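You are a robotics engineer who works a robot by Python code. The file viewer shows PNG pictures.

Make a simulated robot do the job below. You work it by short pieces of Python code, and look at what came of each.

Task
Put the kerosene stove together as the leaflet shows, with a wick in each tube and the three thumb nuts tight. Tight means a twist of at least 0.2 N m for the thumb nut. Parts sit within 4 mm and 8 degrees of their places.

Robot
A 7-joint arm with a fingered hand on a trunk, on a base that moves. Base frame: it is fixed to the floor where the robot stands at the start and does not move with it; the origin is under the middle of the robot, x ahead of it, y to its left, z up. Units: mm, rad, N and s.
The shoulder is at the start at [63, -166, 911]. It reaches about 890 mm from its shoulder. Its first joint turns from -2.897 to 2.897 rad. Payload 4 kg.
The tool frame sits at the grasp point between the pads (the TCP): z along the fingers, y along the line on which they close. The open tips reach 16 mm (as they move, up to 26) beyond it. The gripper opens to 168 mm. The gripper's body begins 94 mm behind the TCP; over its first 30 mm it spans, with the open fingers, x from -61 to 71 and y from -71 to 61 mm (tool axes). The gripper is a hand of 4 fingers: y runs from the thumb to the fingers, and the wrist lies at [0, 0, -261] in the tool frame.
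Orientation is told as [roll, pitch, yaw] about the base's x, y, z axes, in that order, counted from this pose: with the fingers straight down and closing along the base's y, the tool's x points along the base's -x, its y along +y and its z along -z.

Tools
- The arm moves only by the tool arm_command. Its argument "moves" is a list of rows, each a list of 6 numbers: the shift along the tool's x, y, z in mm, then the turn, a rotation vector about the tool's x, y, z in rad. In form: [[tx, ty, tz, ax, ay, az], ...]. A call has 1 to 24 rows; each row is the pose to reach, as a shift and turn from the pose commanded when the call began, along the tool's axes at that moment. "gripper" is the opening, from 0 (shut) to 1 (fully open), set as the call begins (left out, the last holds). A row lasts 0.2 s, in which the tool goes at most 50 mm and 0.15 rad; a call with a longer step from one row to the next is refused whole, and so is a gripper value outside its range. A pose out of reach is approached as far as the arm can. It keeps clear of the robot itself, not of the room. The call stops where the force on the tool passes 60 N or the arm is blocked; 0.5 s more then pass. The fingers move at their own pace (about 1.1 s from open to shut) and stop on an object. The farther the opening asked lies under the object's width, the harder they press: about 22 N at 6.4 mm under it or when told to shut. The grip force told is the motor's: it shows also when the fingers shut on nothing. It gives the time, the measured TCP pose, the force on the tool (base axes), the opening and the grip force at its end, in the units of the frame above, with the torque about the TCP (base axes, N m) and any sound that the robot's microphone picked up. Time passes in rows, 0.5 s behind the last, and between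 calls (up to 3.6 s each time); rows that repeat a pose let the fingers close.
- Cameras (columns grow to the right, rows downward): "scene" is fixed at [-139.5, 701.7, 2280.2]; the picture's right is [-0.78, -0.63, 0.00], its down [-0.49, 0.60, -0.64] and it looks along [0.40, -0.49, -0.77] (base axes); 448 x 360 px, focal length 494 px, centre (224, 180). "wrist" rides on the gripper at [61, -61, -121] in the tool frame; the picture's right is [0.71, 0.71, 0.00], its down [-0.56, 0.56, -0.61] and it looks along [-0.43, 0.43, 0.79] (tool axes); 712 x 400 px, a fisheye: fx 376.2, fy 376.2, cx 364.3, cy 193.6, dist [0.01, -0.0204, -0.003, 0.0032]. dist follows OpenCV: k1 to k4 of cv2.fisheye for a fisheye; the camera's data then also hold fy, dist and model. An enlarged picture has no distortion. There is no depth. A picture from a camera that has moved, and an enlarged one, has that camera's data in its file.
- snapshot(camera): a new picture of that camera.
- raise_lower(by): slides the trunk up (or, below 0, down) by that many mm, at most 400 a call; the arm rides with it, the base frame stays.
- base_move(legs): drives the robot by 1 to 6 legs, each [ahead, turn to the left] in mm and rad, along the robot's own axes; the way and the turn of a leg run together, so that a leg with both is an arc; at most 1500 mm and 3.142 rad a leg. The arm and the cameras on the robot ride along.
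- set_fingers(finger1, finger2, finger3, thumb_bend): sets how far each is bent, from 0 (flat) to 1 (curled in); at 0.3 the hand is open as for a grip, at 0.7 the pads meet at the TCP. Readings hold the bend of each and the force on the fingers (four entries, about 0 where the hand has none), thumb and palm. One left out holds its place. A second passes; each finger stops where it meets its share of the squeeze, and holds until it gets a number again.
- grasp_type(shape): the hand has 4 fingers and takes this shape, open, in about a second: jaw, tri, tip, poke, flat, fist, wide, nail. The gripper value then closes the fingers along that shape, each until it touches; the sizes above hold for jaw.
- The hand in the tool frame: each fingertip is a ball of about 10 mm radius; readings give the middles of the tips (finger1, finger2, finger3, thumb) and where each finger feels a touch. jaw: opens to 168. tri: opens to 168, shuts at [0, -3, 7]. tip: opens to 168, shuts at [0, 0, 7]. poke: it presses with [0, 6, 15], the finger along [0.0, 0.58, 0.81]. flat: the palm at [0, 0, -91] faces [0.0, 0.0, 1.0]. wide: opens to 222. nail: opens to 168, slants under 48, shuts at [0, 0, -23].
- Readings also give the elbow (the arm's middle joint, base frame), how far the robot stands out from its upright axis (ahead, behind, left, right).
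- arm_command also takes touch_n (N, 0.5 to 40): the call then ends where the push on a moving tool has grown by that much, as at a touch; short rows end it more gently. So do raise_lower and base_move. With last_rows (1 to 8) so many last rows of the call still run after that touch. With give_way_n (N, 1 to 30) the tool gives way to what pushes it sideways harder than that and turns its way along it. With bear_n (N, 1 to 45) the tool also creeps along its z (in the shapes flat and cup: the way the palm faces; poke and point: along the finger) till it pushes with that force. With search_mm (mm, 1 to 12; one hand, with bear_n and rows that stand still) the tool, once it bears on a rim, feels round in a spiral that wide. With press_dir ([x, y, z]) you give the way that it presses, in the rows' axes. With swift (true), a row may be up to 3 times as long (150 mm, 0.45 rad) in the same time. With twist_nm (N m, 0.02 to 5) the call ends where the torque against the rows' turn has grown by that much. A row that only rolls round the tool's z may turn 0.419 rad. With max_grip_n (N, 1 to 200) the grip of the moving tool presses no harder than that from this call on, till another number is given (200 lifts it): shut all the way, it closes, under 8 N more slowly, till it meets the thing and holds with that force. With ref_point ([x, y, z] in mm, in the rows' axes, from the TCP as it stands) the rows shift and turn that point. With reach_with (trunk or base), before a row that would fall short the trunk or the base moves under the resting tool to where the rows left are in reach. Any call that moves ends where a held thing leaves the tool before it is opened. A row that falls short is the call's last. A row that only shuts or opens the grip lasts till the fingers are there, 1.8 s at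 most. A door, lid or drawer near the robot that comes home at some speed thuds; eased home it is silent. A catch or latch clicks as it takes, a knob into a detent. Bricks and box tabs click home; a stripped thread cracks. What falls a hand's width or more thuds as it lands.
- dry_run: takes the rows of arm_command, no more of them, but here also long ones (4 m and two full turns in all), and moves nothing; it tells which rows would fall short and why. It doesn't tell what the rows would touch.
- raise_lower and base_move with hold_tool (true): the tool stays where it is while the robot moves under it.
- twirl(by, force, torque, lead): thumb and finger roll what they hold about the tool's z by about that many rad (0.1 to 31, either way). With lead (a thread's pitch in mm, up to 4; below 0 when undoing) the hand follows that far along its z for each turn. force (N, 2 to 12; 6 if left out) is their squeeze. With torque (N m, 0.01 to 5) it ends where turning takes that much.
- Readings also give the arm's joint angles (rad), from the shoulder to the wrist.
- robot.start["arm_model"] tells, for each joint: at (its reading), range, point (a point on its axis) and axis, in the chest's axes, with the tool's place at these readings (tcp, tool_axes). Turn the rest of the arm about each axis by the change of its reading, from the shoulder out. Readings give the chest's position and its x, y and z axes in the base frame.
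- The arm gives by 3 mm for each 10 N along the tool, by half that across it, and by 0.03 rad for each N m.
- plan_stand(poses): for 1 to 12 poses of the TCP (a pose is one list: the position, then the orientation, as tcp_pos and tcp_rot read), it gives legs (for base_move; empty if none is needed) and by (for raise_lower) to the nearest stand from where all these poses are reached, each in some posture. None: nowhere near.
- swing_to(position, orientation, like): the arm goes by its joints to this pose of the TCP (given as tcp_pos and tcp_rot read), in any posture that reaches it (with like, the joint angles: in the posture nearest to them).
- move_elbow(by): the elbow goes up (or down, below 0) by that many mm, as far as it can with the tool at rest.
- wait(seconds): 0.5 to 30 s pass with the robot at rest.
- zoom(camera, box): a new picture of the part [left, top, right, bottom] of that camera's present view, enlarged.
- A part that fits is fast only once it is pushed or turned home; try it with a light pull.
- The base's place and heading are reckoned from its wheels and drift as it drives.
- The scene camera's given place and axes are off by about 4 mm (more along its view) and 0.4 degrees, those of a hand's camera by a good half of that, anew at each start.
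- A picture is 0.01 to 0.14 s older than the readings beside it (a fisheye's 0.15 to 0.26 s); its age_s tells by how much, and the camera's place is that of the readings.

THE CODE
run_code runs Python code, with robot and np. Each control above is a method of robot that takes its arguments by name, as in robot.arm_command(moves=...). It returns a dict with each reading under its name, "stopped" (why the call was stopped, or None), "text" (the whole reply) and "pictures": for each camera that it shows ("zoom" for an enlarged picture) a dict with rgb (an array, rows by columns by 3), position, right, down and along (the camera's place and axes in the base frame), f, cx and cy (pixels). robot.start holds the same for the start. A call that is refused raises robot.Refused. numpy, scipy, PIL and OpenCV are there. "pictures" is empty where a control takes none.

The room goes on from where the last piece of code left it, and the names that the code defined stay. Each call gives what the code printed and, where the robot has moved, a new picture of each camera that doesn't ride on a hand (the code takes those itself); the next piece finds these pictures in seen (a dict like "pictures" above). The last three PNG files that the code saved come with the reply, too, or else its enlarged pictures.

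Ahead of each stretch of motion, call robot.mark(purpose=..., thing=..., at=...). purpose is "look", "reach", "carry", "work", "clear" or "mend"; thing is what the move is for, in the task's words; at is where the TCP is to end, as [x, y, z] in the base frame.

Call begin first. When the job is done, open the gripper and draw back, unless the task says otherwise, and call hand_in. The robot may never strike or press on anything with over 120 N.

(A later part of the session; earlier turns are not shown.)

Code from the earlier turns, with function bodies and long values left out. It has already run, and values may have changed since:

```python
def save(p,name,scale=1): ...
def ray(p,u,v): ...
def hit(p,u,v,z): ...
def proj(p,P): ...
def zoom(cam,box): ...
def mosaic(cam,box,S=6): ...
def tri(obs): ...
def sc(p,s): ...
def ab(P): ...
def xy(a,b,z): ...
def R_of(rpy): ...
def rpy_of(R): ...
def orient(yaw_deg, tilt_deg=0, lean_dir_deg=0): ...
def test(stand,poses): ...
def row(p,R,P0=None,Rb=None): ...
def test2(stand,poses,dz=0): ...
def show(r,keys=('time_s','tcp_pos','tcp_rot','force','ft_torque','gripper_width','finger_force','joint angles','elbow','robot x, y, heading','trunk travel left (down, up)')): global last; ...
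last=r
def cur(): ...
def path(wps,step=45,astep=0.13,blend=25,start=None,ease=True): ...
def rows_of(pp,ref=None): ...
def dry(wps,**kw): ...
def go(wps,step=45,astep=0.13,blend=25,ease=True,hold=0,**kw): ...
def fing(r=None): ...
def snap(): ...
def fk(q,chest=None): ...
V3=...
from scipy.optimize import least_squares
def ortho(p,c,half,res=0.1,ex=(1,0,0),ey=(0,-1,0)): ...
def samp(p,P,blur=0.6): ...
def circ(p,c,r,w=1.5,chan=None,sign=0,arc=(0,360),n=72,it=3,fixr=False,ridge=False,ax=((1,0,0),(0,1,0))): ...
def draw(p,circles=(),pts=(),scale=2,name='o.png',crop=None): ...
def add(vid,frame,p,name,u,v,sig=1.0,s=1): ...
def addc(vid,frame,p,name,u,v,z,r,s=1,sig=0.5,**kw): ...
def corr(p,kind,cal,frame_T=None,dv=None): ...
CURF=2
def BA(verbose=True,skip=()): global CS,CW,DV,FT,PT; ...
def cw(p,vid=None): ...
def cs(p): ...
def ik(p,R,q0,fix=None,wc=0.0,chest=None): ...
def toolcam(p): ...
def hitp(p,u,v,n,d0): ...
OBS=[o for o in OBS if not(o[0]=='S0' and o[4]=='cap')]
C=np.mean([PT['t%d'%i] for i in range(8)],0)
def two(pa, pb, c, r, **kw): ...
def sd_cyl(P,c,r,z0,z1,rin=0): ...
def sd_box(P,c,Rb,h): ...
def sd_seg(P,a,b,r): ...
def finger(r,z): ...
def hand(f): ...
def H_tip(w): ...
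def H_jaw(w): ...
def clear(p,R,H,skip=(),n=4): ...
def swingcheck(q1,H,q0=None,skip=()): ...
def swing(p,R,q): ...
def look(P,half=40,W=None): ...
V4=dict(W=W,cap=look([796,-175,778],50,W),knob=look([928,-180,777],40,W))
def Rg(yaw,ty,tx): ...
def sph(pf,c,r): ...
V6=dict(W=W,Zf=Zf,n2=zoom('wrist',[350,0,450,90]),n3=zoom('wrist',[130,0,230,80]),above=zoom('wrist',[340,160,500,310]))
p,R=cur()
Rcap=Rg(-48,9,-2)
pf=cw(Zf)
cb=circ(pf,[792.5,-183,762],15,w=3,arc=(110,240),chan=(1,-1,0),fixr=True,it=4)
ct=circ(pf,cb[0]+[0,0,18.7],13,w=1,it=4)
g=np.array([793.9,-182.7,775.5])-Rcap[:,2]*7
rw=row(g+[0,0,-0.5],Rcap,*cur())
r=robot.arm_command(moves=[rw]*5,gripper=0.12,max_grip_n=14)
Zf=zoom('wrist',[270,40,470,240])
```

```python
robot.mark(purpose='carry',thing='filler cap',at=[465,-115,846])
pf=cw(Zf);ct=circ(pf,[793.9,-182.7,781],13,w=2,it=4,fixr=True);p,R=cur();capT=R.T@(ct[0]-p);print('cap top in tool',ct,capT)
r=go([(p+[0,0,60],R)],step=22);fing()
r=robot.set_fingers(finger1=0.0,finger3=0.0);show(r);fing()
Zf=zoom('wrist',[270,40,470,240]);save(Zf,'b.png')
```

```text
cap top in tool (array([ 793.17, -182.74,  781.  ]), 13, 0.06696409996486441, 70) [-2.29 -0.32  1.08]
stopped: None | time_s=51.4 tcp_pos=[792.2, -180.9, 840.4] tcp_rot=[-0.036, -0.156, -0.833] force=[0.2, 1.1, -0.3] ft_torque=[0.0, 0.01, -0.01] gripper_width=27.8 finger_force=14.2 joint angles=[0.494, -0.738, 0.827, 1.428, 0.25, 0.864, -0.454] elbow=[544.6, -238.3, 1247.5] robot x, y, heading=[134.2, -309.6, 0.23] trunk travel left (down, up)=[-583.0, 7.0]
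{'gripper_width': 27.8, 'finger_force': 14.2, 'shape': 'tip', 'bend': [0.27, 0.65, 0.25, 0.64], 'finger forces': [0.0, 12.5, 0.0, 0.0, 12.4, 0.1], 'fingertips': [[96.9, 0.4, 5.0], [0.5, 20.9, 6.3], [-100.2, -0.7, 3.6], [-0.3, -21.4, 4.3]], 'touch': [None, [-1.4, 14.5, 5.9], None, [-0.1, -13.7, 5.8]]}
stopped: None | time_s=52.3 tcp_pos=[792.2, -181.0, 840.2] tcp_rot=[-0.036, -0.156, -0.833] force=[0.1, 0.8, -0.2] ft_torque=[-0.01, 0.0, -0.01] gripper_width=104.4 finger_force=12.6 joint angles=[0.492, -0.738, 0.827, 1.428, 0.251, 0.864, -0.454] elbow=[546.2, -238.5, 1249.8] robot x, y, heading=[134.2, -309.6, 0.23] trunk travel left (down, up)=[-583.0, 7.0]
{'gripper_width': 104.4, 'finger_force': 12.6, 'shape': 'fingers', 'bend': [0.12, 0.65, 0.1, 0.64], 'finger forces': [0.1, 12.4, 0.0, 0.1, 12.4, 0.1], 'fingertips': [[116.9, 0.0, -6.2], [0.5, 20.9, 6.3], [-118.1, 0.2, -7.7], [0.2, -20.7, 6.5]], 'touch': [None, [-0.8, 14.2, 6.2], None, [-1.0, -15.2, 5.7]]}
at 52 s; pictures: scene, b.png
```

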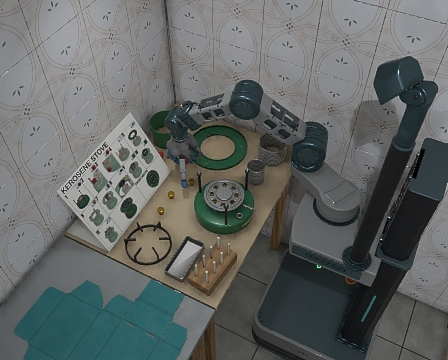

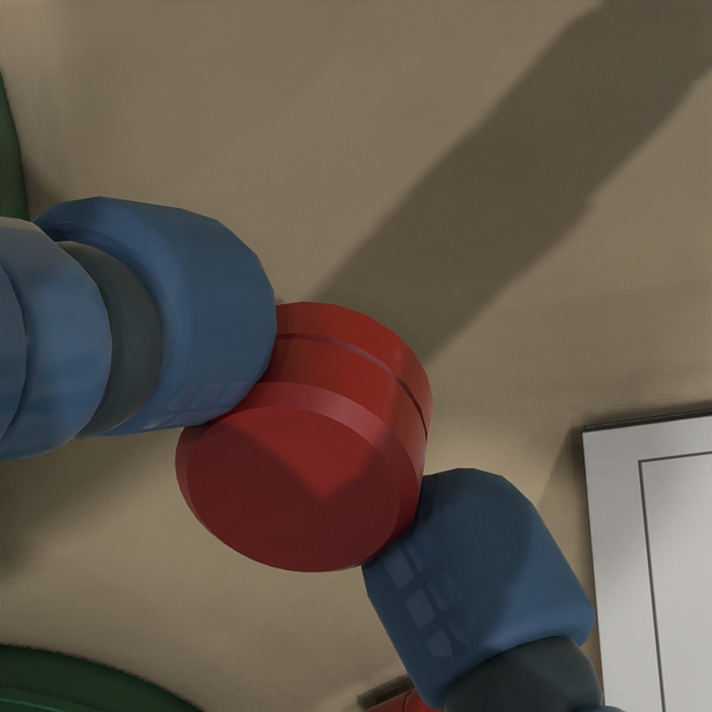

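```python
def finger(r,z):
    b=np.array([48,-90.]);t=np.array([r,z],float);d=t-b;D=np.linalg.norm(d);L1,L2=50,59.5
    if D>=L1+L2-0.5: k=b+d*L1/(L1+L2)
    else:
        a=(L1*L1-L2*L2+D*D)/(2*D);k=b+d/D*a+np.array([d[1],-d[0]])/D*np.sqrt(L1*L1-a*a)
    u=(t-k)/np.linalg.norm(t-k);nrm=np.array([u[1],-u[0]]);t2=t+3.5*nrm-2.5*u
    S=[(*(b+(k-b)*s),12) for s in np.linspace(0,1,6)]+[(*(k+(t2-k)*s),10) for s in np.linspace(0.15,0.7,5)]+[(*(t2-u*s),12) for s in(0,4,8)]
    return np.array(S)
def Hnow():
    f=np.array(last['fingertips']);return hand([(abs(f[i,i%2]),f[i,2]) for i in range(4)])
def H_tip(w,idle=(124,-13)):return hand([idle,(w/2+6.5,6.5),idle,(w/2+6.5,6.5)])
def H_jaw(w):return hand([(w/2+6.5,6.5)]*4)
p,R=cur();pf=cw(Zf)
axT=Rcap.T@np.array([0,0,1.])   # cap's up in the tool frame
ct=circ(pf,p+R@capT,13,w=2,it=4);print(R.T@(ct[0]-p),ct[1:])
capT=R.T@(ct[0]-p)
H=Hnow()
for yaw in(-14,-10,-6,-2,2):
    Rn=Rg(yaw,9,-2)
    for zt in(838,842,846):
        pn=np.array([*PT['neck'][:2],zt])-Rn@capT;print(yaw,zt,clear(pn,Rn,H,n=4))
def check(wps,H,skip=(),**kw):
    L=[(clear(pp,RR,H,skip,1)[0],pp.round(0).tolist()) for pp,RR in path(wps,**dict(dict(step=12,astep=0.04),**kw))]
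    best={}
    for (d,k),pp in L:
        if k not in best or d<best[k][0]:best[k]=(d,pp)
    print(sorted(best.items(),key=lambda x:x[1][0])[:5])
Rn=Rg(-7,9,-2);pn=np.array([*PT['neck'][:2],842])-Rn@capT
wps=[([770,-175,985],Rg(-44,9,-2)),([450,-122,1005],Rn),(pn+[-10,0,48],Rn)]
check(wps,H,blend=50);dry(wps,blend=50)
```

```text
[-2.2  -0.75  1.08] (np.float64(13.02936026629293), 0.11837154035192032, 70)
-14 838 [(-8.5, 'burner'), (-1.0, 'bowl'), (-0.5, 'tank'), (-0.1, 'postC')]
-14 842 [(-4.5, 'burner'), (-0.1, 'postC'), (0.7, 'spindle'), (3.0, 'bowl')]
-14 846 [(-0.5, 'burner'), (-0.1, 'postC'), (2.1, 'spindle'), (7.0, 'bowl')]
-10 838 [(-8.5, 'burner'), (-1.0, 'bowl'), (-0.8, 'spindle'), (-0.5, 'tank')]
-10 842 [(-4.5, 'burner'), (-0.3, 'spindle'), (3.0, 'bowl'), (3.5, 'tank')]
-10 846 [(-0.5, 'burner'), (1.1, 'spindle'), (3.8, 'postC'), (7.0, 'bowl')]
-6 838 [(-8.5, 'burner'), (-1.7, 'spindle'), (-1.0, 'bowl'), (-0.5, 'tank')]
-6 842 [(-4.5, 'burner'), (-1.1, 'spindle'), (3.0, 'bowl'), (3.5, 'tank')]
-6 846 [(-0.5, 'burner'), (0.3, 'spindle'), (7.0, 'bowl'), (7.3, 'postC')]
-2 838 [(-8.5, 'burner'), (-2.5, 'spindle'), (-1.0, 'bowl'), (-0.5, 'tank')]
-2 842 [(-4.5, 'burner'), (-1.9, 'spindle'), (3.0, 'bowl'), (3.5, 'tank')]
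-2 846 [(-0.5, 'burner'), (-0.4, 'spindle'), (6.3, 'bowl'), (7.5, 'tank')]
2 838 [(-8.5, 'burner'), (-3.1, 'spindle'), (-1.0, 'bowl'), (-0.4, 'tank')]
2 842 [(-4.5, 'burner'), (-2.5, 'spindle'), (3.0, 'bowl'), (3.6, 'tank')]
2 846 [(-0.9, 'spindle'), (-0.5, 'burner'), (4.7, 'bowl'), (7.6, 'tank')]
[('postC', (12.5, [453.0, -115.0, 896.0])), ('postA', (22.4, [760.0, -174.0, 973.0])), ('drum', (38.3, [791.0, -181.0, 847.0]))]
14 rows every row is in reach
at 52 s; pictures: scene
```

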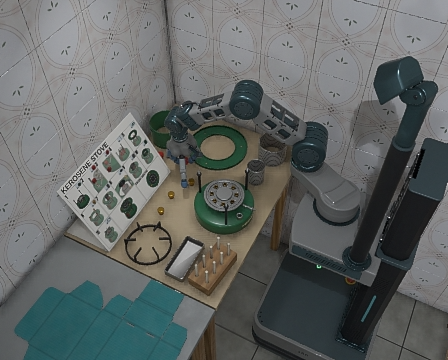

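```python
r=go(wps,blend=50,step=40);fing()
W=snap();save(W,'w.png',2)
V7=dict(W=W,neck=look(PT['neck'],70,W),stove=look(C,100,W))
save(V7['neck'],'a.png');save(V7['stove'],'b.png')
```

```text
stopped: None | time_s=55.8 tcp_pos=[452.1, -115.0, 890.5] tcp_rot=[-0.036, -0.155, -0.125] force=[-0.3, -0.4, 0.1] ft_torque=[-0.01, 0.02, -0.02] gripper_width=107.2 finger_force=11.9 joint angles=[0.621, -1.761, 0.119, 2.388, 0.199, 0.649, -0.192] elbow=[358.7, -292.8, 1352.0] robot x, y, heading=[134.2, -309.6, 0.23] trunk travel left (down, up)=[-583.0, 7.0]
{'gripper_width': 107.2, 'finger_force': 11.9, 'shape': 'fingers', 'bend': [0.09, 0.65, 0.08, 0.64], 'finger forces': [0.0, 12.0, 0.0, 0.0, 11.7, 0.0], 'fingertips': [[119.0, 0.1, -8.5], [0.5, 20.9, 6.3], [-120.1, 0.0, -9.2], [0.2, -20.7, 6.5]], 'touch': [None, [-1.2, 15.4, 5.4], None, [-1.6, -14.5, 5.5]]}
at 56 s; pictures: scene, w.png, a.png, b.png
```

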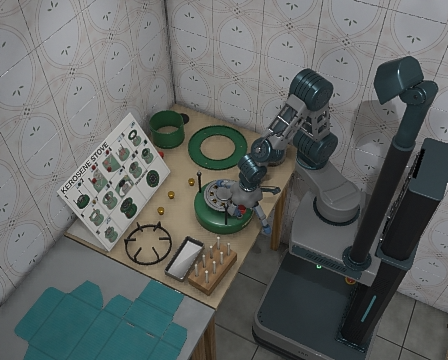

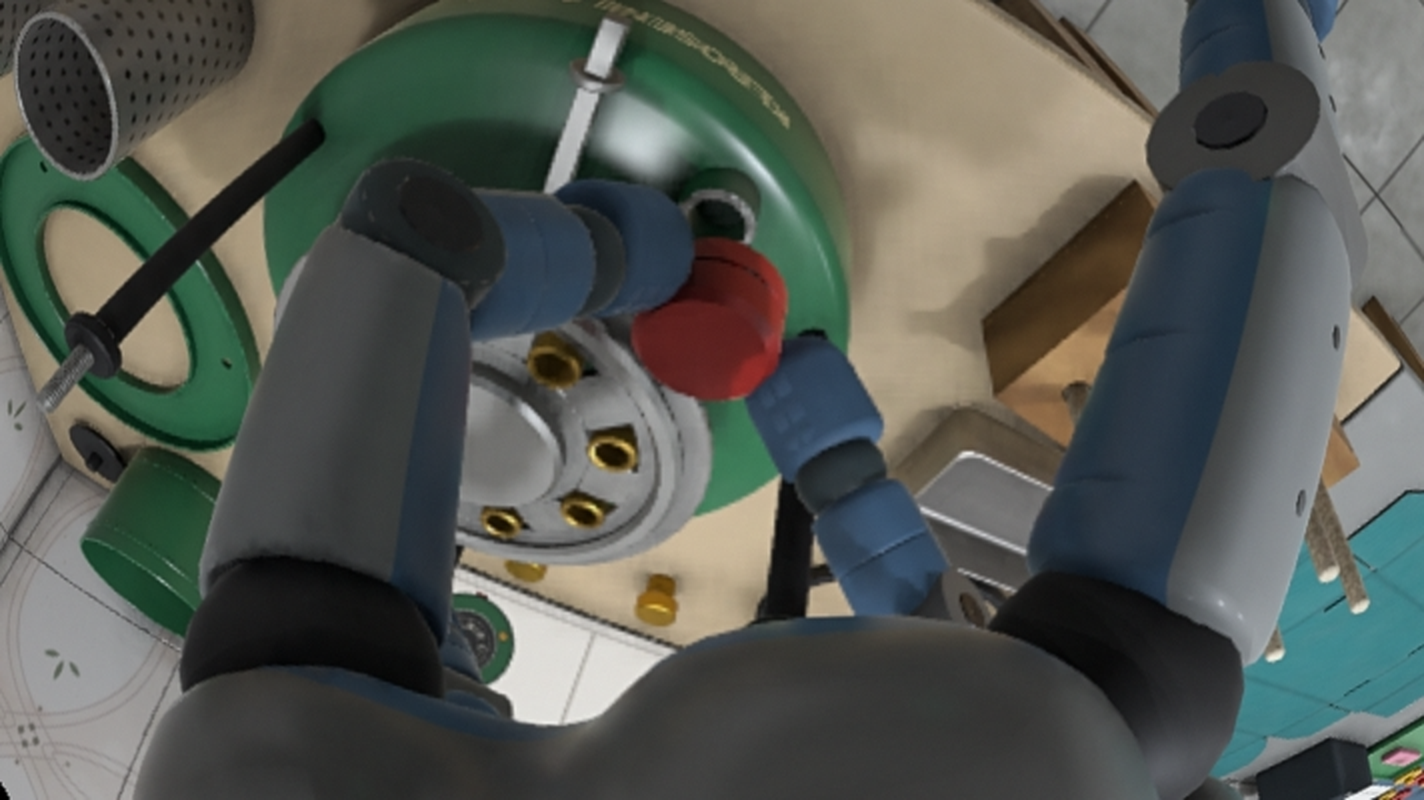

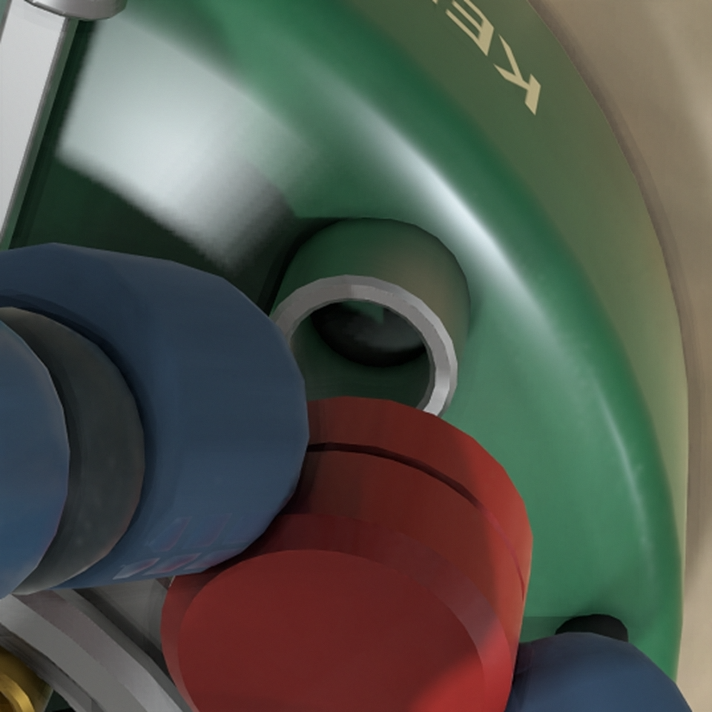

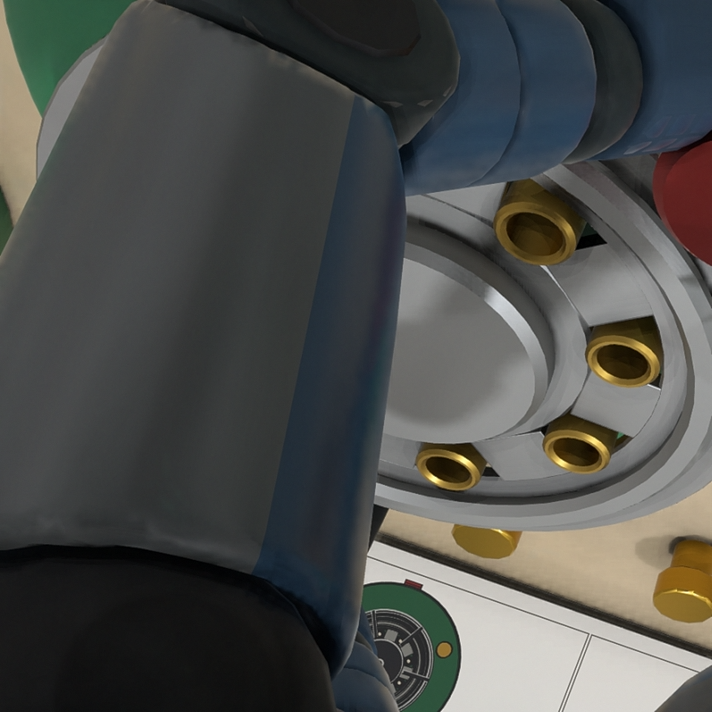

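```python
V7.update(tubes=zoom('wrist',[225,155,335,280]),spin=zoom('wrist',[255,0,345,100]),pB=zoom('wrist',[0,140,90,220]),disc=zoom('wrist',[20,195,90,255]),inner=zoom('wrist',[0,0,135,100]),cap=zoom('wrist',[300,105,410,215]),plate=zoom('wrist',[0,60,140,230]))
pt=cw(V7['tubes']);cc=[]
for i in(3,4,5,6):
    c,rr,e,n=circ(pt,PT['t%d'%i],6.3,w=1.5,chan=(1,1,-1.5),ridge=True);c2,r2,e2,n2=circ(pt,PT['t%d'%i]-[0,0,1.2],4.8,w=1.3,chan=(1,1,0),sign=1)
    print(i,c-PT['t%d'%i],round(rr,2),round(e,2),c2-PT['t%d'%i],round(r2,2),round(e2,2));cc+=[(c,rr),(c2,r2)]
draw(pt,cc,scale=1.5,name='a.png')
pn_=cw(V7['neck'])
c,rr,e,n=circ(pn_,PT['neck'],8.4,w=1.3,chan=(1,0,1),sign=1,arc=(90,280));print('neck inner',c-PT['neck'],rr,e)
draw(pn_,[(c,rr),(PT['neck'],9.4)],scale=1.2,name='b.png')
draw(cw(V7['spin']),pts=[PT['sp']],scale=1.2,name='c.png');
```

```text
3 [ 0.01 -0.77  0.  ] 6.36 0.05 [ 0.46 -0.66 -1.2 ] 5.2 0.03
4 [ 0.31 -0.64  0.  ] 6.39 0.02 [ 0.85 -0.46 -1.2 ] 5.17 0.03
5 [ 0.44 -0.55  0.  ] 6.39 0.04 [ 1.19 -0.32 -1.2 ] 5.14 0.05
6 [ 0.33 -0.63  0.  ] 6.39 0.05 [ 1.17 -0.44 -1.2 ] 5.2 0.04
neck inner [-0.79 -0.27  0.  ] 8.270501654132039 0.041319400383335037
at 56 s; pictures: a.png, b.png, c.png
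```

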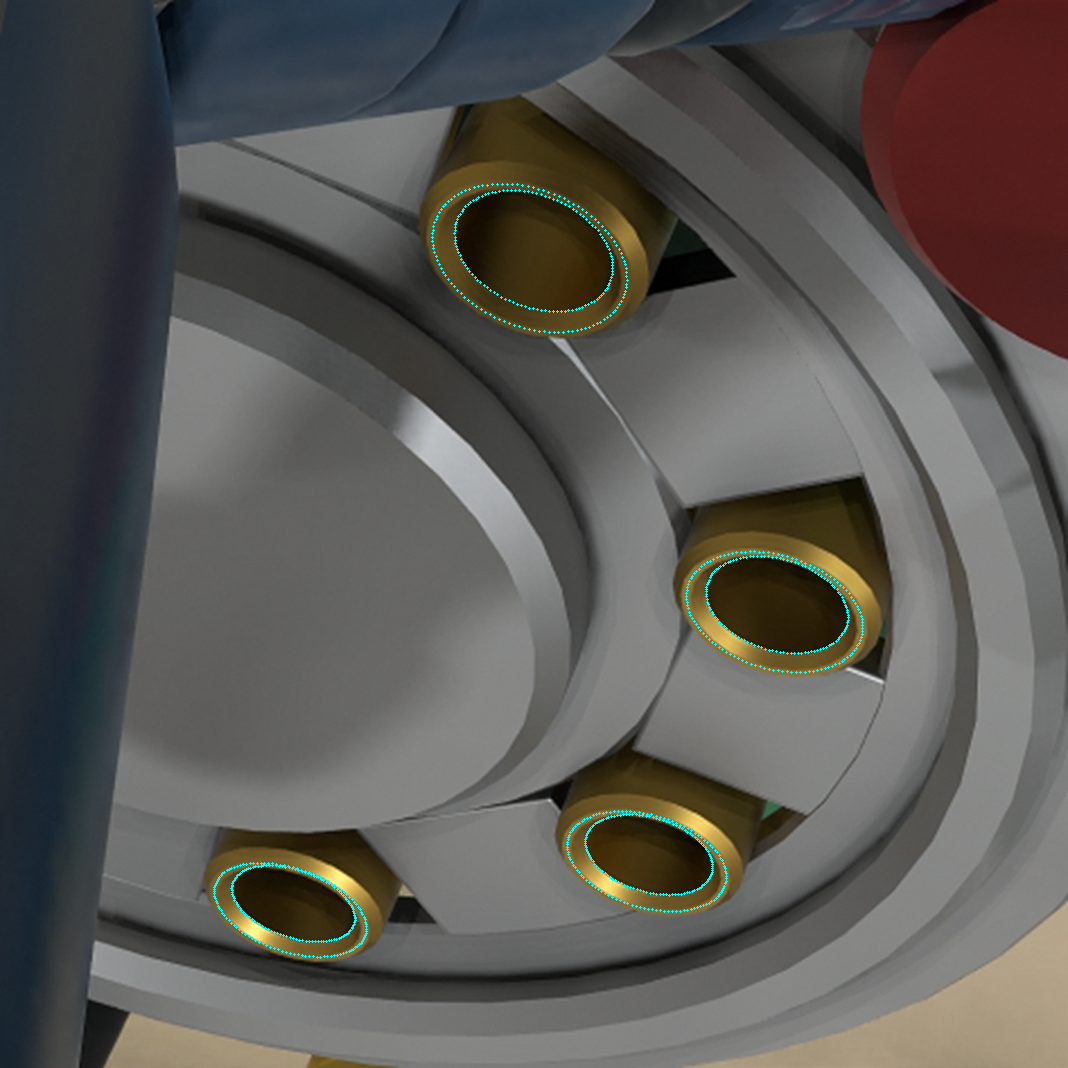

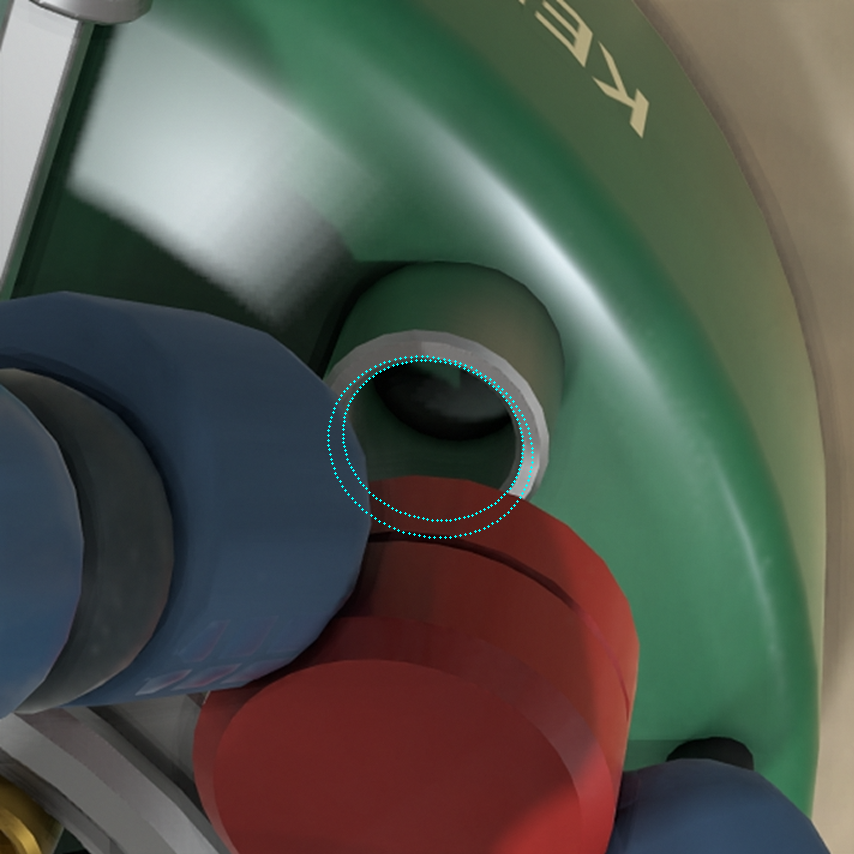

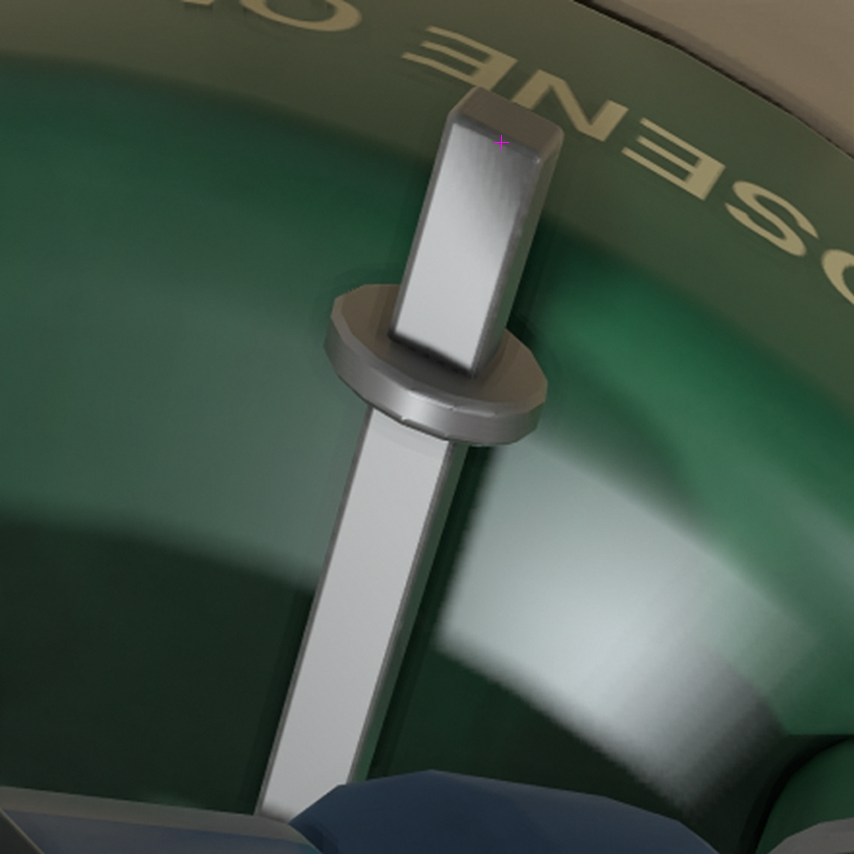

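```python
def addP(vid,raw,name,P,sig=1.0,fr=None):
    uv=proj(cw(raw),P);add(vid,CURF if fr is None else fr,raw,name,uv[0],uv[1],sig)
for k,i in enumerate((3,4,5,6)): addP('W7',V7['tubes'],'t%d'%i,cc[2*k][0],1)
addP('W7',V7['neck'],'neck',c,1.5)
add('W7',2,V7['spin'],'sp',507,124,2,1.2)
add('W7',2,V7['W'],'pB',46,404,0.7,2)
add('W7',2,V7['W'],'n1',658,611,0.7,2)
add('W7',2,V7['W'],'h3',226,364,0.7,2);add('W7',2,V7['W'],'h2',44,166,0.7,2)
add('W4',2,V4['W'],'h3',413,73,0.5,2);add('W4',2,V4['W'],'h2',69,37,0.5,2);add('W4',2,V4['W'],'lf',831,284,0.7,2)
add('W6',2,V6['W'],'h3',85,160,0.5,1.5);add('W6',2,V6['W'],'h1',60,355,0.5,1.5)
for nm in('n2','n3'):
    cn=circ(cw(V6[nm]),PT[nm]*[1,1,0]+[0,0,786.5],10.6,w=2,ridge=True,it=4);print(nm,cn);addP('W6',V6[nm],nm,cn[0],3)
BA()
C=np.mean([PT['t%d'%i] for i in range(8)],0)
p,R=cur();pf=cw(V7['cap']);ct=circ(pf,p+R@capT,13,w=2,it=4,fixr=True);print(R.T@(ct[0]-p),ct[1:])
cb=circ(pf,ct[0]-[0,0,19],15,w=2,it=4,fixr=True,arc=(130,220),chan=(1,-1,0));print(cb[0]-ct[0],cb[1:])
draw(pf,[(ct[0],13),(cb[0],15)],scale=1,name='a.png')
save(V7['disc'],'b.png')
```

```text
n2 (array([751.13, -54.7 , 786.5 ]), np.float64(12.018898519784877), 0.1638446290400699, 66)
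n3 (array([ 733.27, -151.08,  786.5 ]), np.float64(11.16769739382591), 0.14222752413061635, 68)
CW [-5.93 -3.18 -1.26] [3.43 0.36 2.82] sd [1.41 1.87 1.44] [0.64 1.32 1.3 ]
CS [-5.3  -2.94 -5.69] [ 2.2  -2.99 -5.33]
FT {0: array([2.97, 7.81, 0.  ])}
t0 [ 580.88 -172.96  862.96] [0.49 0.49 1.76]
t1 [ 547.33 -181.07  863.06] [0.5  0.52 1.76]
t2 [ 517.88 -163.08  863.11] [0.54 0.56 1.76]
t3 [ 509.8  -129.72  863.38] [0.58 0.57 1.75]
t4 [ 527.83 -100.22  863.37] [0.6  0.57 1.75]
t5 [561.34 -92.09 863.38] [0.6  0.55 1.76]
t6 [ 590.78 -110.05  863.3 ] [0.56 0.51 1.76]
t7 [ 598.89 -143.52  862.93] [0.52 0.49 1.77]
neck [ 464.63 -115.36  831.79] [0.65 0.65 1.77]
pA [ 652.09 -112.48  941.09] [0.59 0.73 1.99]
pB [ 526.28 -232.66  941.16] [0.5  0.57 1.76]
pC [485.75 -64.04 941.91] [0.74 0.84 1.89]
sp [ 430.95 -166.57  837.88] [0.64 0.66 1.86]
n1 [727.79  24.95 785.25] [0.9  0.74 1.97]
n2 [750.04 -54.52 785.85] [0.75 0.58 2.08]
n3 [ 732.92 -151.52  784.48] [0.59 0.53 1.91]
w0 [444.39  26.09 874.43] [0.97 0.96 1.91]
w1 [402.87  22.22 875.06] [0.99 0.99 1.91]
w2 [440.82  67.79 874.7 ] [1.07 1.04 2.  ]
w3 [398.95  64.06 875.18] [1.09 1.07 2.  ]
w4 [436.9  109.7  875.45] [1.14 1.08 2.01]
w5 [395.09 105.65 875.56] [1.16 1.1  2.02]
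w6 [433.   151.55 875.65] [1.21 1.12 2.03]
w7 [391.41 147.38 875.59] [1.22 1.14 2.03]
h2 [ 708.34 -436.19  763.16] [0.56 1.05 1.97]
h3 [ 759.01 -270.09  763.55] [0.55 0.59 1.87]
h1 [ 876.59 -396.93  764.06] [1.34 1.96 2.24]
lf [ 839.75 -144.43  763.28] [2.07 0.68 3.29]
blkb [383.2   -1.49 761.45] [0.99 1.   1.99]
blkt [383.47  -0.86 804.3 ] [0.96 0.98 1.93]
  outlier W7 n1 [-2.24  2.73]
cost 47.11080193946353 98
[-3.32  1.33  1.18] (13, 0.13058194109217958, 70)
[ -0.32   0.27 -19.  ] (15, 0.030925906190087282, 72)
at 56 s; pictures: a.png, b.png
```

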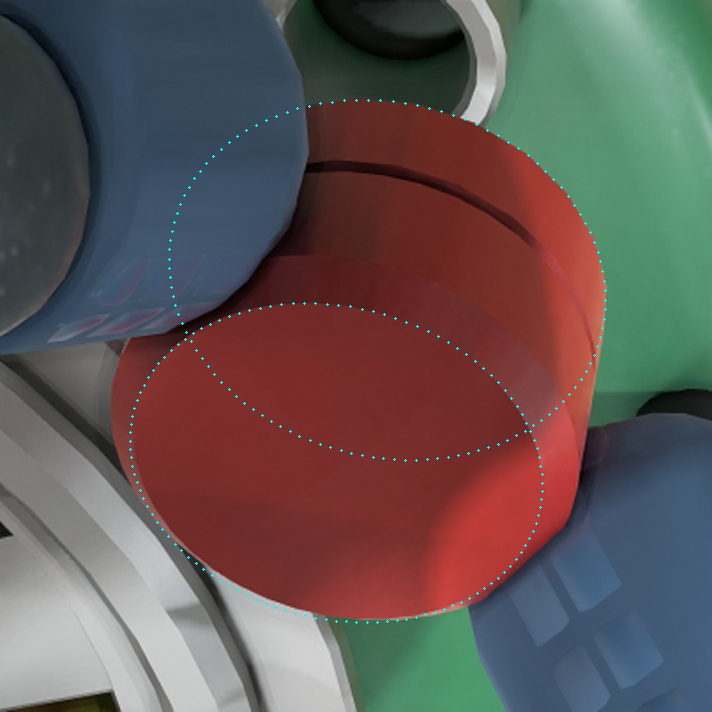

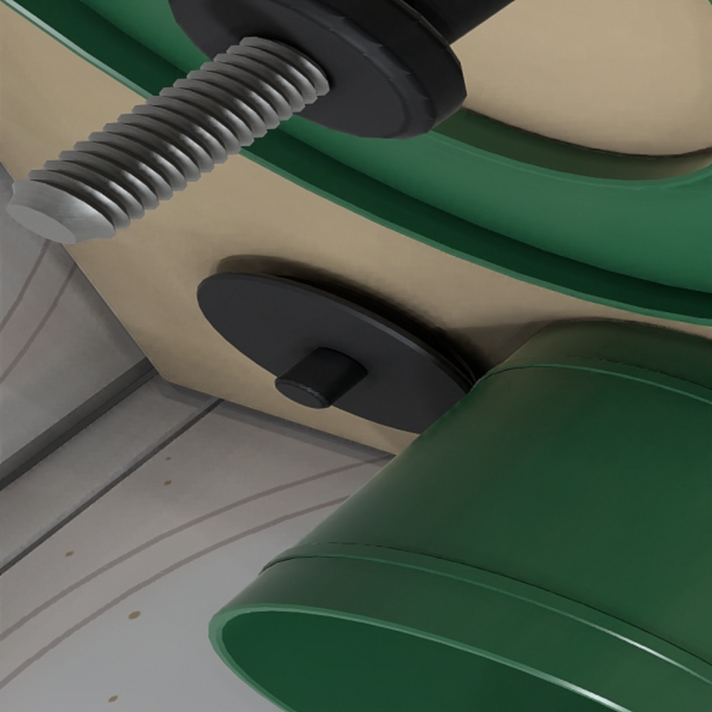

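```python
PRI={}
def BA(verbose=True,skip=()):
    global CW,CS,FT,PT,DV,C
    obs=[o for o in OBS if o[4] not in skip]
    cnt={}
    for o in obs: cnt.setdefault(o[4],set()).add(o[0])
    names=[n for n in cnt if len(cnt[n])>1 or n in PRI];obs=[o for o in obs if o[4] in names]
    frames=sorted({o[1] for o in obs}-{CURF});views=sorted({o[0] for o in obs if o[2]=='wrist'})
    X0=[PT[n] if n in PT else PRI[n][0] if n in PRI else tri([(o[3],o[5],o[6]) for o in obs if o[4]==n])[0] for n in names]
    nf,nv=len(frames),len(views)
    x0=np.r_[CW,CS,np.ravel([FT.get(f,np.zeros(3)) for f in frames]),np.ravel([DV.get(v,np.zeros(6)) for v in views]),np.ravel(X0)]
    sg=np.r_[[0.004]*3,[2.0]*3,[0.006]*3,[4.]*3,[20,20,0.05]*nf,([0.001]*3+[0.35]*3)*nv]
    groups={}
    for o in obs: groups.setdefault((id(o[3]),o[0]),[]).append(o)
    def unpack(x):
        return x[:6],x[6:12],{f:x[12+3*i:15+3*i] for i,f in enumerate(frames)},{v:x[12+3*nf+6*i:18+3*nf+6*i] for i,v in enumerate(views)},x[len(sg):].reshape(-1,3)
    idx={n:i for i,n in enumerate(names)}
    G=[(g[0],{k:v for k,v in g[0][3].items() if k!='rgb' and k[0]!='_'},[idx[o[4]] for o in g],np.array([o[5:7] for o in g]),np.array([o[7] for o in g])[:,None]) for g in groups.values()]
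    def f(x):
        cw_,cs_,ft,dv,X=unpack(x);res=[]
        for o,pic,ii,uv0,s_ in G:
            q=corr(pic,o[2],cw_ if o[2]=='wrist' else cs_,ft.get(o[1]),dv.get(o[0]))
            res.append(((proj(q,X[ii])-uv0)/s_).ravel())
        res=np.concatenate(res);res=np.sign(res)*np.sqrt(2*4*(np.sqrt(1+res**2/4)-1))
        pr=[PRI[n][1].T@(X[idx[n]]-PRI[n][0])/PRI[n][2] for n in names if n in PRI]
        return np.r_[res,x[:len(sg)]/sg,np.ravel(pr)]
    s=least_squares(f,x0,x_scale=np.r_[sg,np.ones(3*len(names))],max_nfev=12,ftol=1e-5)
    CW,CS,FT,DV,X=unpack(s.x);PT=dict(PT,**dict(zip(names,X)))
    C=np.mean([PT['t%d'%i] for i in range(8)],0)
    sd=np.sqrt(np.diag(np.linalg.inv(s.jac.T@s.jac)))
    print('CW',CW[:3]*1000,CW[3:],'sd',sd[:3]*1000,sd[3:6],'C',C)
    if verbose:
        print('CS',CS[:3]*1000,CS[3:]);print('FT',FT)
        for i,n in enumerate(names):print(n,X[i],sd[len(sg)+3*i:len(sg)+3*i+3])
    k=0
    for g in groups.values():
        for o in g:
            e=s.fun[k:k+2];k+=2
            if np.linalg.norm(e)>2.5:print('  outlier',o[0],o[4],e)
    print('cost',round(s.cost,1),len(s.fun)-len(x0))
addP('W7',V7['cap'],'capH',ct[0],2)
PRI['capH']=(p+R@np.array([-2,0,0.9]),R,np.array([1.0,0.4,0.6]))
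OBS=[o for o in OBS if o[4]!='cap']
for vid,V,uv in(('W3',V3,(356,430)),('W4',V4,(342,382))):
    pc=cw(V['cap']);c_=circ(pc,hit(pc,*uv,781),13,w=0.8);addP(vid,V['cap'],'cap',c_[0],1)
PRI['cap']=(np.array([796,-175.5,780.8]),np.eye(3),np.array([50,50,0.5]));PT['cap']=PRI['cap'][0]
BA(False);print({k:PT[k] for k in('cap','neck','sp','pA','pB','pC','blkb','h3','n3')},R.T@(PT['capH']-p))
```

```text
CW [-5.77 -2.41 -1.83] [ 3.23 -0.74  3.67] sd [1.44 1.71 1.43] [0.54 0.68 1.02] C [ 554.22 -137.01  861.78]
  outlier W7 n1 [-2.2   2.73]
cost 47.1 104
{'cap': array([ 794.83, -174.85,  780.76]), 'neck': array([ 464.48, -115.87,  830.43]), 'sp': array([ 430.89, -167.11,  836.5 ]), 'pA': array([ 651.98, -112.79,  939.67]), 'pB': array([ 526.3 , -233.09,  939.78]), 'pC': array([485.6 , -64.52, 940.54]), 'blkb': array([382.9 ,  -2.07, 760.11]), 'h3': array([ 758.92, -270.31,  762.18]), 'n3': array([ 732.76, -151.8 ,  783.01])} [-2.27  0.13  0.7 ]
at 56 s; pictures: none, as the robot has not moved
```

```python
Tz=760.7
capT=np.array([-2.27,0.13,0.7]);Rn=Rg(-7,9.5,-2)
def tcp_for(P,R,T):return np.asarray(P,float)-R@T
nk=PT['neck'].copy()
wps=[(tcp_for([nk[0],nk[1],872],Rn,capT),Rn),(tcp_for([nk[0],nk[1],856],Rn,capT),Rn)]
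check(wps,Hnow(),blend=4)
r=go(wps,step=7,blend=4);fing();p,R=cur();print('cap top at',p+R@capT,'neck',nk)
Zf=zoom('wrist',[270,60,450,240]);pf=cw(Zf)
draw(pf,[(p+R@capT,13),(p+R@capT-[0,0,20],15),(nk-[0,0,13],10.5)],scale=1.3,name='a.png')
Sx=zoom('scene',[215,185,270,235]);save(Sx,'s.png',2)
```

```text
[('postC', (4.4, [462.0, -116.0, 870.0]))]
stopped: None | time_s=57.7 tcp_pos=[462.6, -114.7, 858.2] tcp_rot=[-0.032, -0.164, -0.121] force=[-0.4, 0.3, -0.4] ft_torque=[-0.01, -0.04, -0.02] gripper_width=107.2 finger_force=11.9 joint angles=[0.693, -1.796, 0.267, 2.347, 0.194, 0.531, -0.213] elbow=[365.6, -265.0, 1343.1] robot x, y, heading=[134.2, -309.6, 0.23] trunk travel left (down, up)=[-583.0, 7.0]
{'gripper_width': 107.2, 'finger_force': 11.9, 'shape': 'fingers', 'bend': [0.09, 0.65, 0.08, 0.64], 'finger forces': [0.0, 11.8, 0.0, 0.0, 11.7, 0.1], 'fingertips': [[119.0, 0.1, -8.5], [0.5, 20.9, 6.3], [-120.1, 0.0, -9.2], [0.2, -20.7, 6.5]], 'touch': [None, [-1.5, 15.2, 5.8], None, [-0.9, -13.7, 5.5]]}
cap top at [ 464.95 -114.88  857.88] neck [ 464.48 -115.87  830.43]
at 58 s; pictures: scene, a.png, s.png
```

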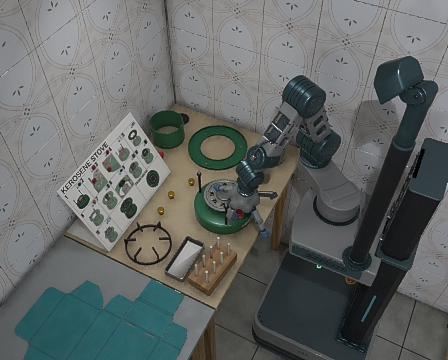

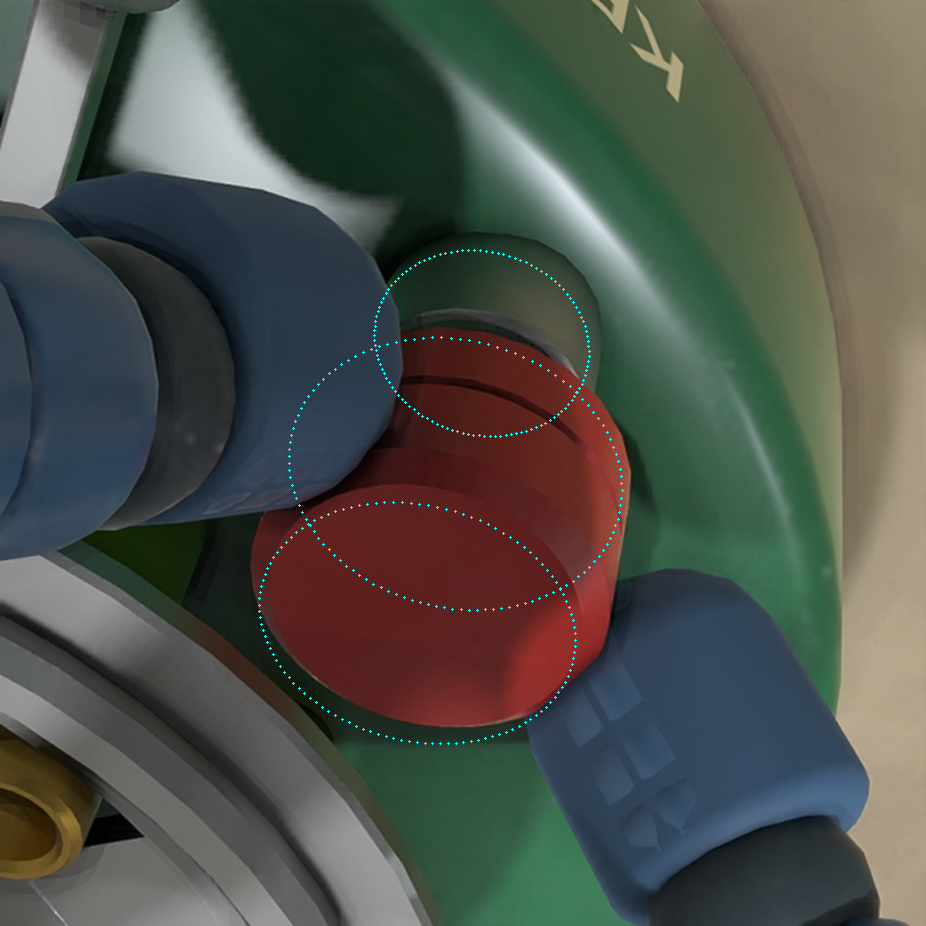

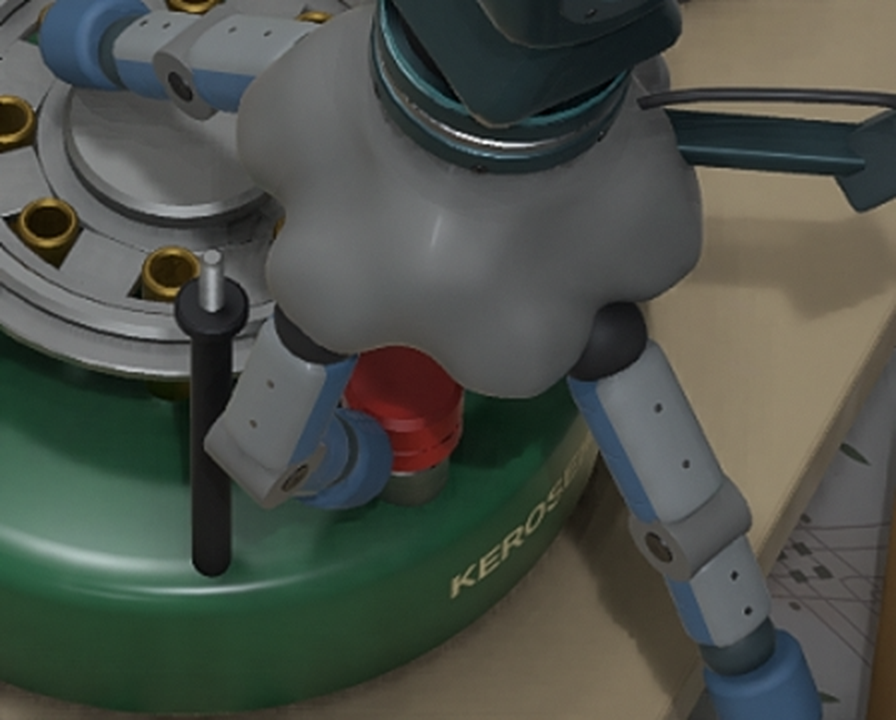

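```python
p,R=cur()
r=go([(p+[-0.4,-0.3,-5],R),(p+[-0.4,-0.3,-24],R)],step=3,blend=0,ease=False,touch_n=6);fing();p,R=cur();print('cap top at',p+R@capT)
save(zoom('wrist',[270,60,450,240]),'a.png')
Sx=zoom('scene',[205,185,270,235]);save(Sx,'s.png',2)
```

```text
stopped: stopped in row 7: the force on the tool changed by as much as was asked; the commanded pose now lies on the row's line, as far along as the tool got | time_s=59.7 tcp_pos=[461.3, -115.1, 843.7] tcp_rot=[-0.032, -0.175, -0.121] force=[-1.0, -0.1, 1.5] ft_torque=[0.01, -0.01, 0.01] gripper_width=116.0 finger_force=13.4 joint angles=[0.682, -1.801, 0.311, 2.358, 0.199, 0.478, -0.192] elbow=[366.4, -254.5, 1339.1] robot x, y, heading=[134.2, -309.6, 0.23] trunk travel left (down, up)=[-584.0, 6.0]
stopped in row 7: the force on the tool changed by as much as was asked; the commanded pose now lies on the row's line, as far along as the tool got
{'gripper_width': 116.0, 'finger_force': 13.4, 'shape': 'fingers', 'bend': [0.0, 0.65, 0.0, 0.64], 'finger forces': [0.0, 12.8, 0.0, 0.0, 12.9, 0.1], 'fingertips': [[126.7, 0.2, -15.4], [0.4, 21.7, 5.4], [-126.2, -0.4, -14.5], [0.2, -20.7, 6.5]], 'touch': [None, [-1.6, 14.8, 5.7], None, [-0.5, -13.9, 6.0]]}
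cap top at [ 463.65 -115.28  843.4 ]
at 60 s; pictures: scene, a.png, s.png
```

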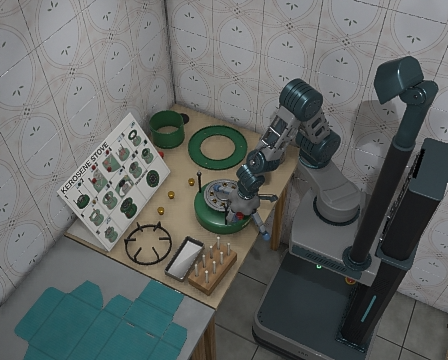

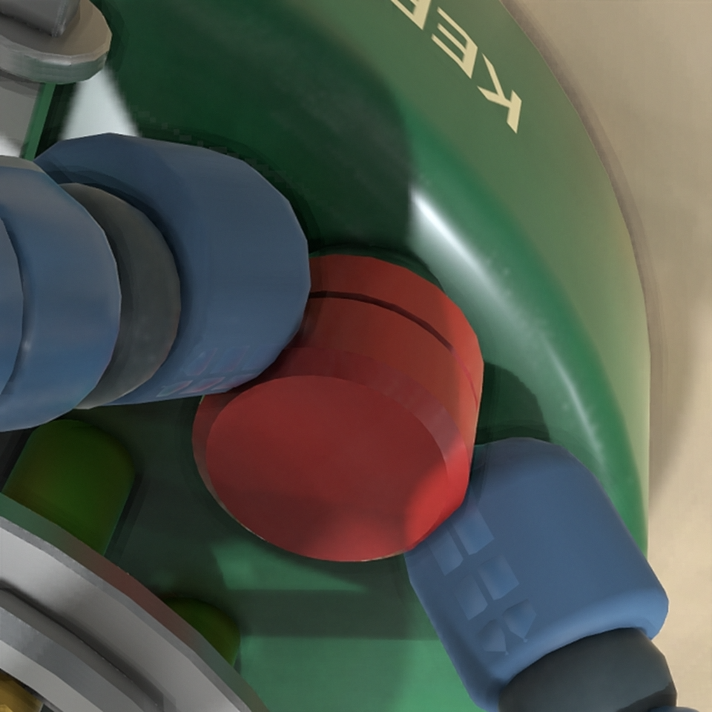

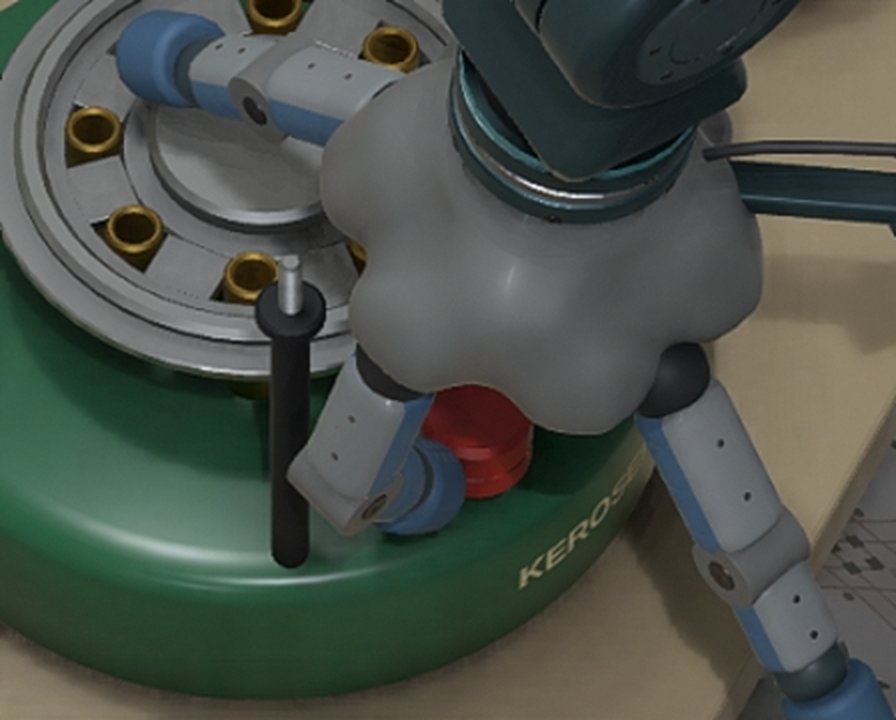

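```python
robot.mark(purpose='work',thing='filler cap',at=[461,-115,840])
def press(F,rows=6,dirw=(0,0,-1),**kw):
    p,R=cur();d=R.T@np.array(dirw,float);d/=np.linalg.norm(d)
    r=robot.arm_command(moves=[[0]*6]*rows,bear_n=F,press_dir=[float(x) for x in d],**kw);show(r);print(r['text'].split('\n')[-1]);fing();return r
r=press(10,7);p,R=cur();print('cap top at',p+R@capT)
save(zoom('wrist',[270,60,450,240]),'a.png')
```

```text
stopped: None | time_s=61.2 tcp_pos=[461.1, -113.7, 843.1] tcp_rot=[-0.037, -0.169, -0.121] force=[-1.5, 0.7, 9.8] ft_torque=[-0.06, 0.0, -0.02] gripper_width=116.3 finger_force=14.3 joint angles=[0.681, -1.791, 0.318, 2.354, 0.194, 0.48, -0.199] elbow=[368.3, -253.7, 1338.5] robot x, y, heading=[134.2, -309.6, 0.23] trunk travel left (down, up)=[-584.0, 6.0]
stops so far: 1
{'gripper_width': 116.3, 'finger_force': 14.3, 'shape': 'fingers', 'bend': [0.0, 0.65, 0.0, 0.64], 'finger forces': [0.1, 14.8, 0.0, 0.0, 14.7, 0.0], 'fingertips': [[128.1, 0.0, -15.5], [0.0, 19.6, 4.3], [-126.2, -0.4, -14.5], [0.2, -20.7, 6.5]], 'touch': [None, [0.0, 13.3, 6.5], None, [-1.3, -14.9, 5.2]]}
cap top at [ 463.45 -113.88  842.79]
at 61 s; pictures: scene, a.png
```

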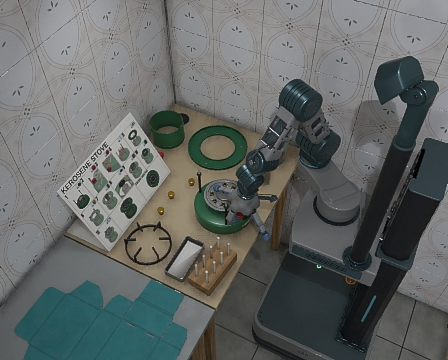

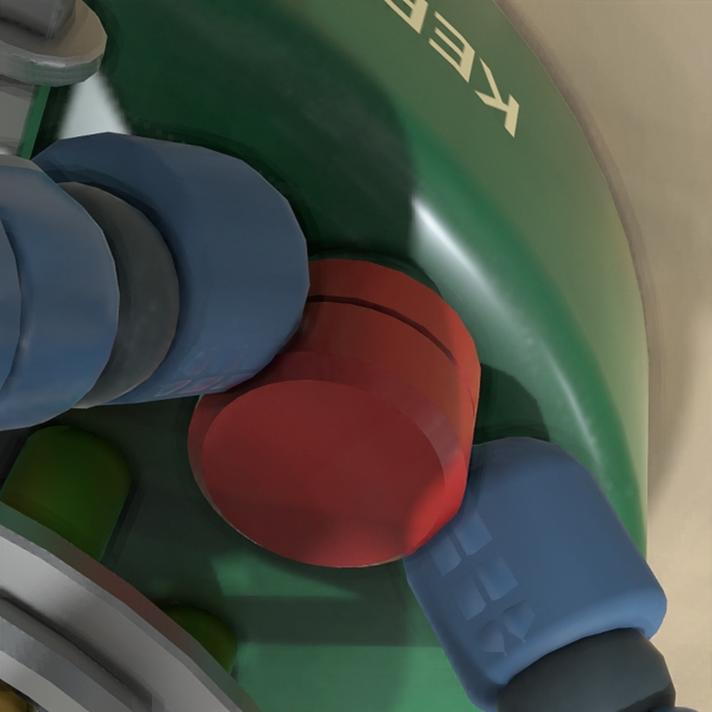

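```python
def rel(dw,n=1,hold=0,rot=None,**kw):
    p,R=cur();d=R.T@np.array(dw,float);a=np.zeros(3) if rot is None else R.T@np.array(rot,float)
    rr=[[float(x) for x in np.r_[d,a]*(i+1)/n] for i in range(n)];rr+=[rr[-1]]*hold
    r=robot.arm_command(moves=rr,**kw);show(r)
    for l in r['text'].split('\n'):
        if 'sound' in l or 'hear' in l: print(l)
    return r
r=rel([0,0,4.5],n=3,hold=3);fing();p,R=cur();print('cap top at',p+R@capT)
```

```text
stopped: None | time_s=62.5 tcp_pos=[461.2, -115.8, 844.3] tcp_rot=[-0.039, -0.168, -0.122] force=[-2.1, -1.5, 0.5] ft_torque=[-0.01, 0.02, -0.01] gripper_width=116.3 finger_force=13.2 joint angles=[0.679, -1.789, 0.312, 2.353, 0.194, 0.489, -0.199] elbow=[368.3, -253.7, 1338.5] robot x, y, heading=[134.2, -309.6, 0.23] trunk travel left (down, up)=[-584.0, 6.0]
{'gripper_width': 116.3, 'finger_force': 13.2, 'shape': 'fingers', 'bend': [0.0, 0.65, 0.0, 0.64], 'finger forces': [0.0, 12.2, 0.0, 0.0, 13.9, 0.0], 'fingertips': [[128.1, 0.0, -15.5], [0.2, 21.3, 5.4], [-126.2, -0.4, -14.5], [0.2, -20.7, 6.5]], 'touch': [None, [-1.1, 14.8, 5.7], None, [-0.3, -15.1, 6.5]]}
cap top at [ 463.55 -115.98  843.98]
at 63 s; pictures: scene
```

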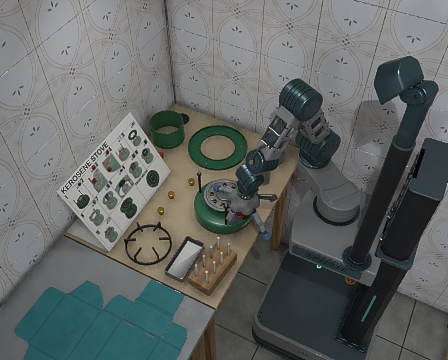

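```python
r=rel([0.3,0.2,2.2],n=2,hold=3);fing();p,R=cur();print('cap top at',p+R@capT)
```

```text
stopped: None | time_s=63.6 tcp_pos=[461.0, -115.1, 845.0] tcp_rot=[-0.038, -0.166, -0.119] force=[-3.5, -0.3, -5.0] ft_torque=[-0.01, 0.03, -0.02] gripper_width=116.3 finger_force=11.9 joint angles=[0.681, -1.787, 0.309, 2.354, 0.192, 0.49, -0.202] elbow=[371.9, -255.1, 1335.2] robot x, y, heading=[134.2, -309.6, 0.23] trunk travel left (down, up)=[-584.0, 6.0]
{'gripper_width': 116.3, 'finger_force': 11.9, 'shape': 'fingers', 'bend': [0.0, 0.65, 0.0, 0.64], 'finger forces': [0.0, 11.2, 0.0, 0.0, 11.7, 0.0], 'fingertips': [[128.1, 0.0, -15.5], [0.2, 21.3, 5.4], [-126.2, -0.4, -14.5], [0.2, -20.7, 6.5]], 'touch': [None, [-1.4, 13.9, 5.9], None, [-1.2, -15.6, 5.5]]}
cap top at [ 463.35 -115.28  844.68]
at 64 s; pictures: scene
```

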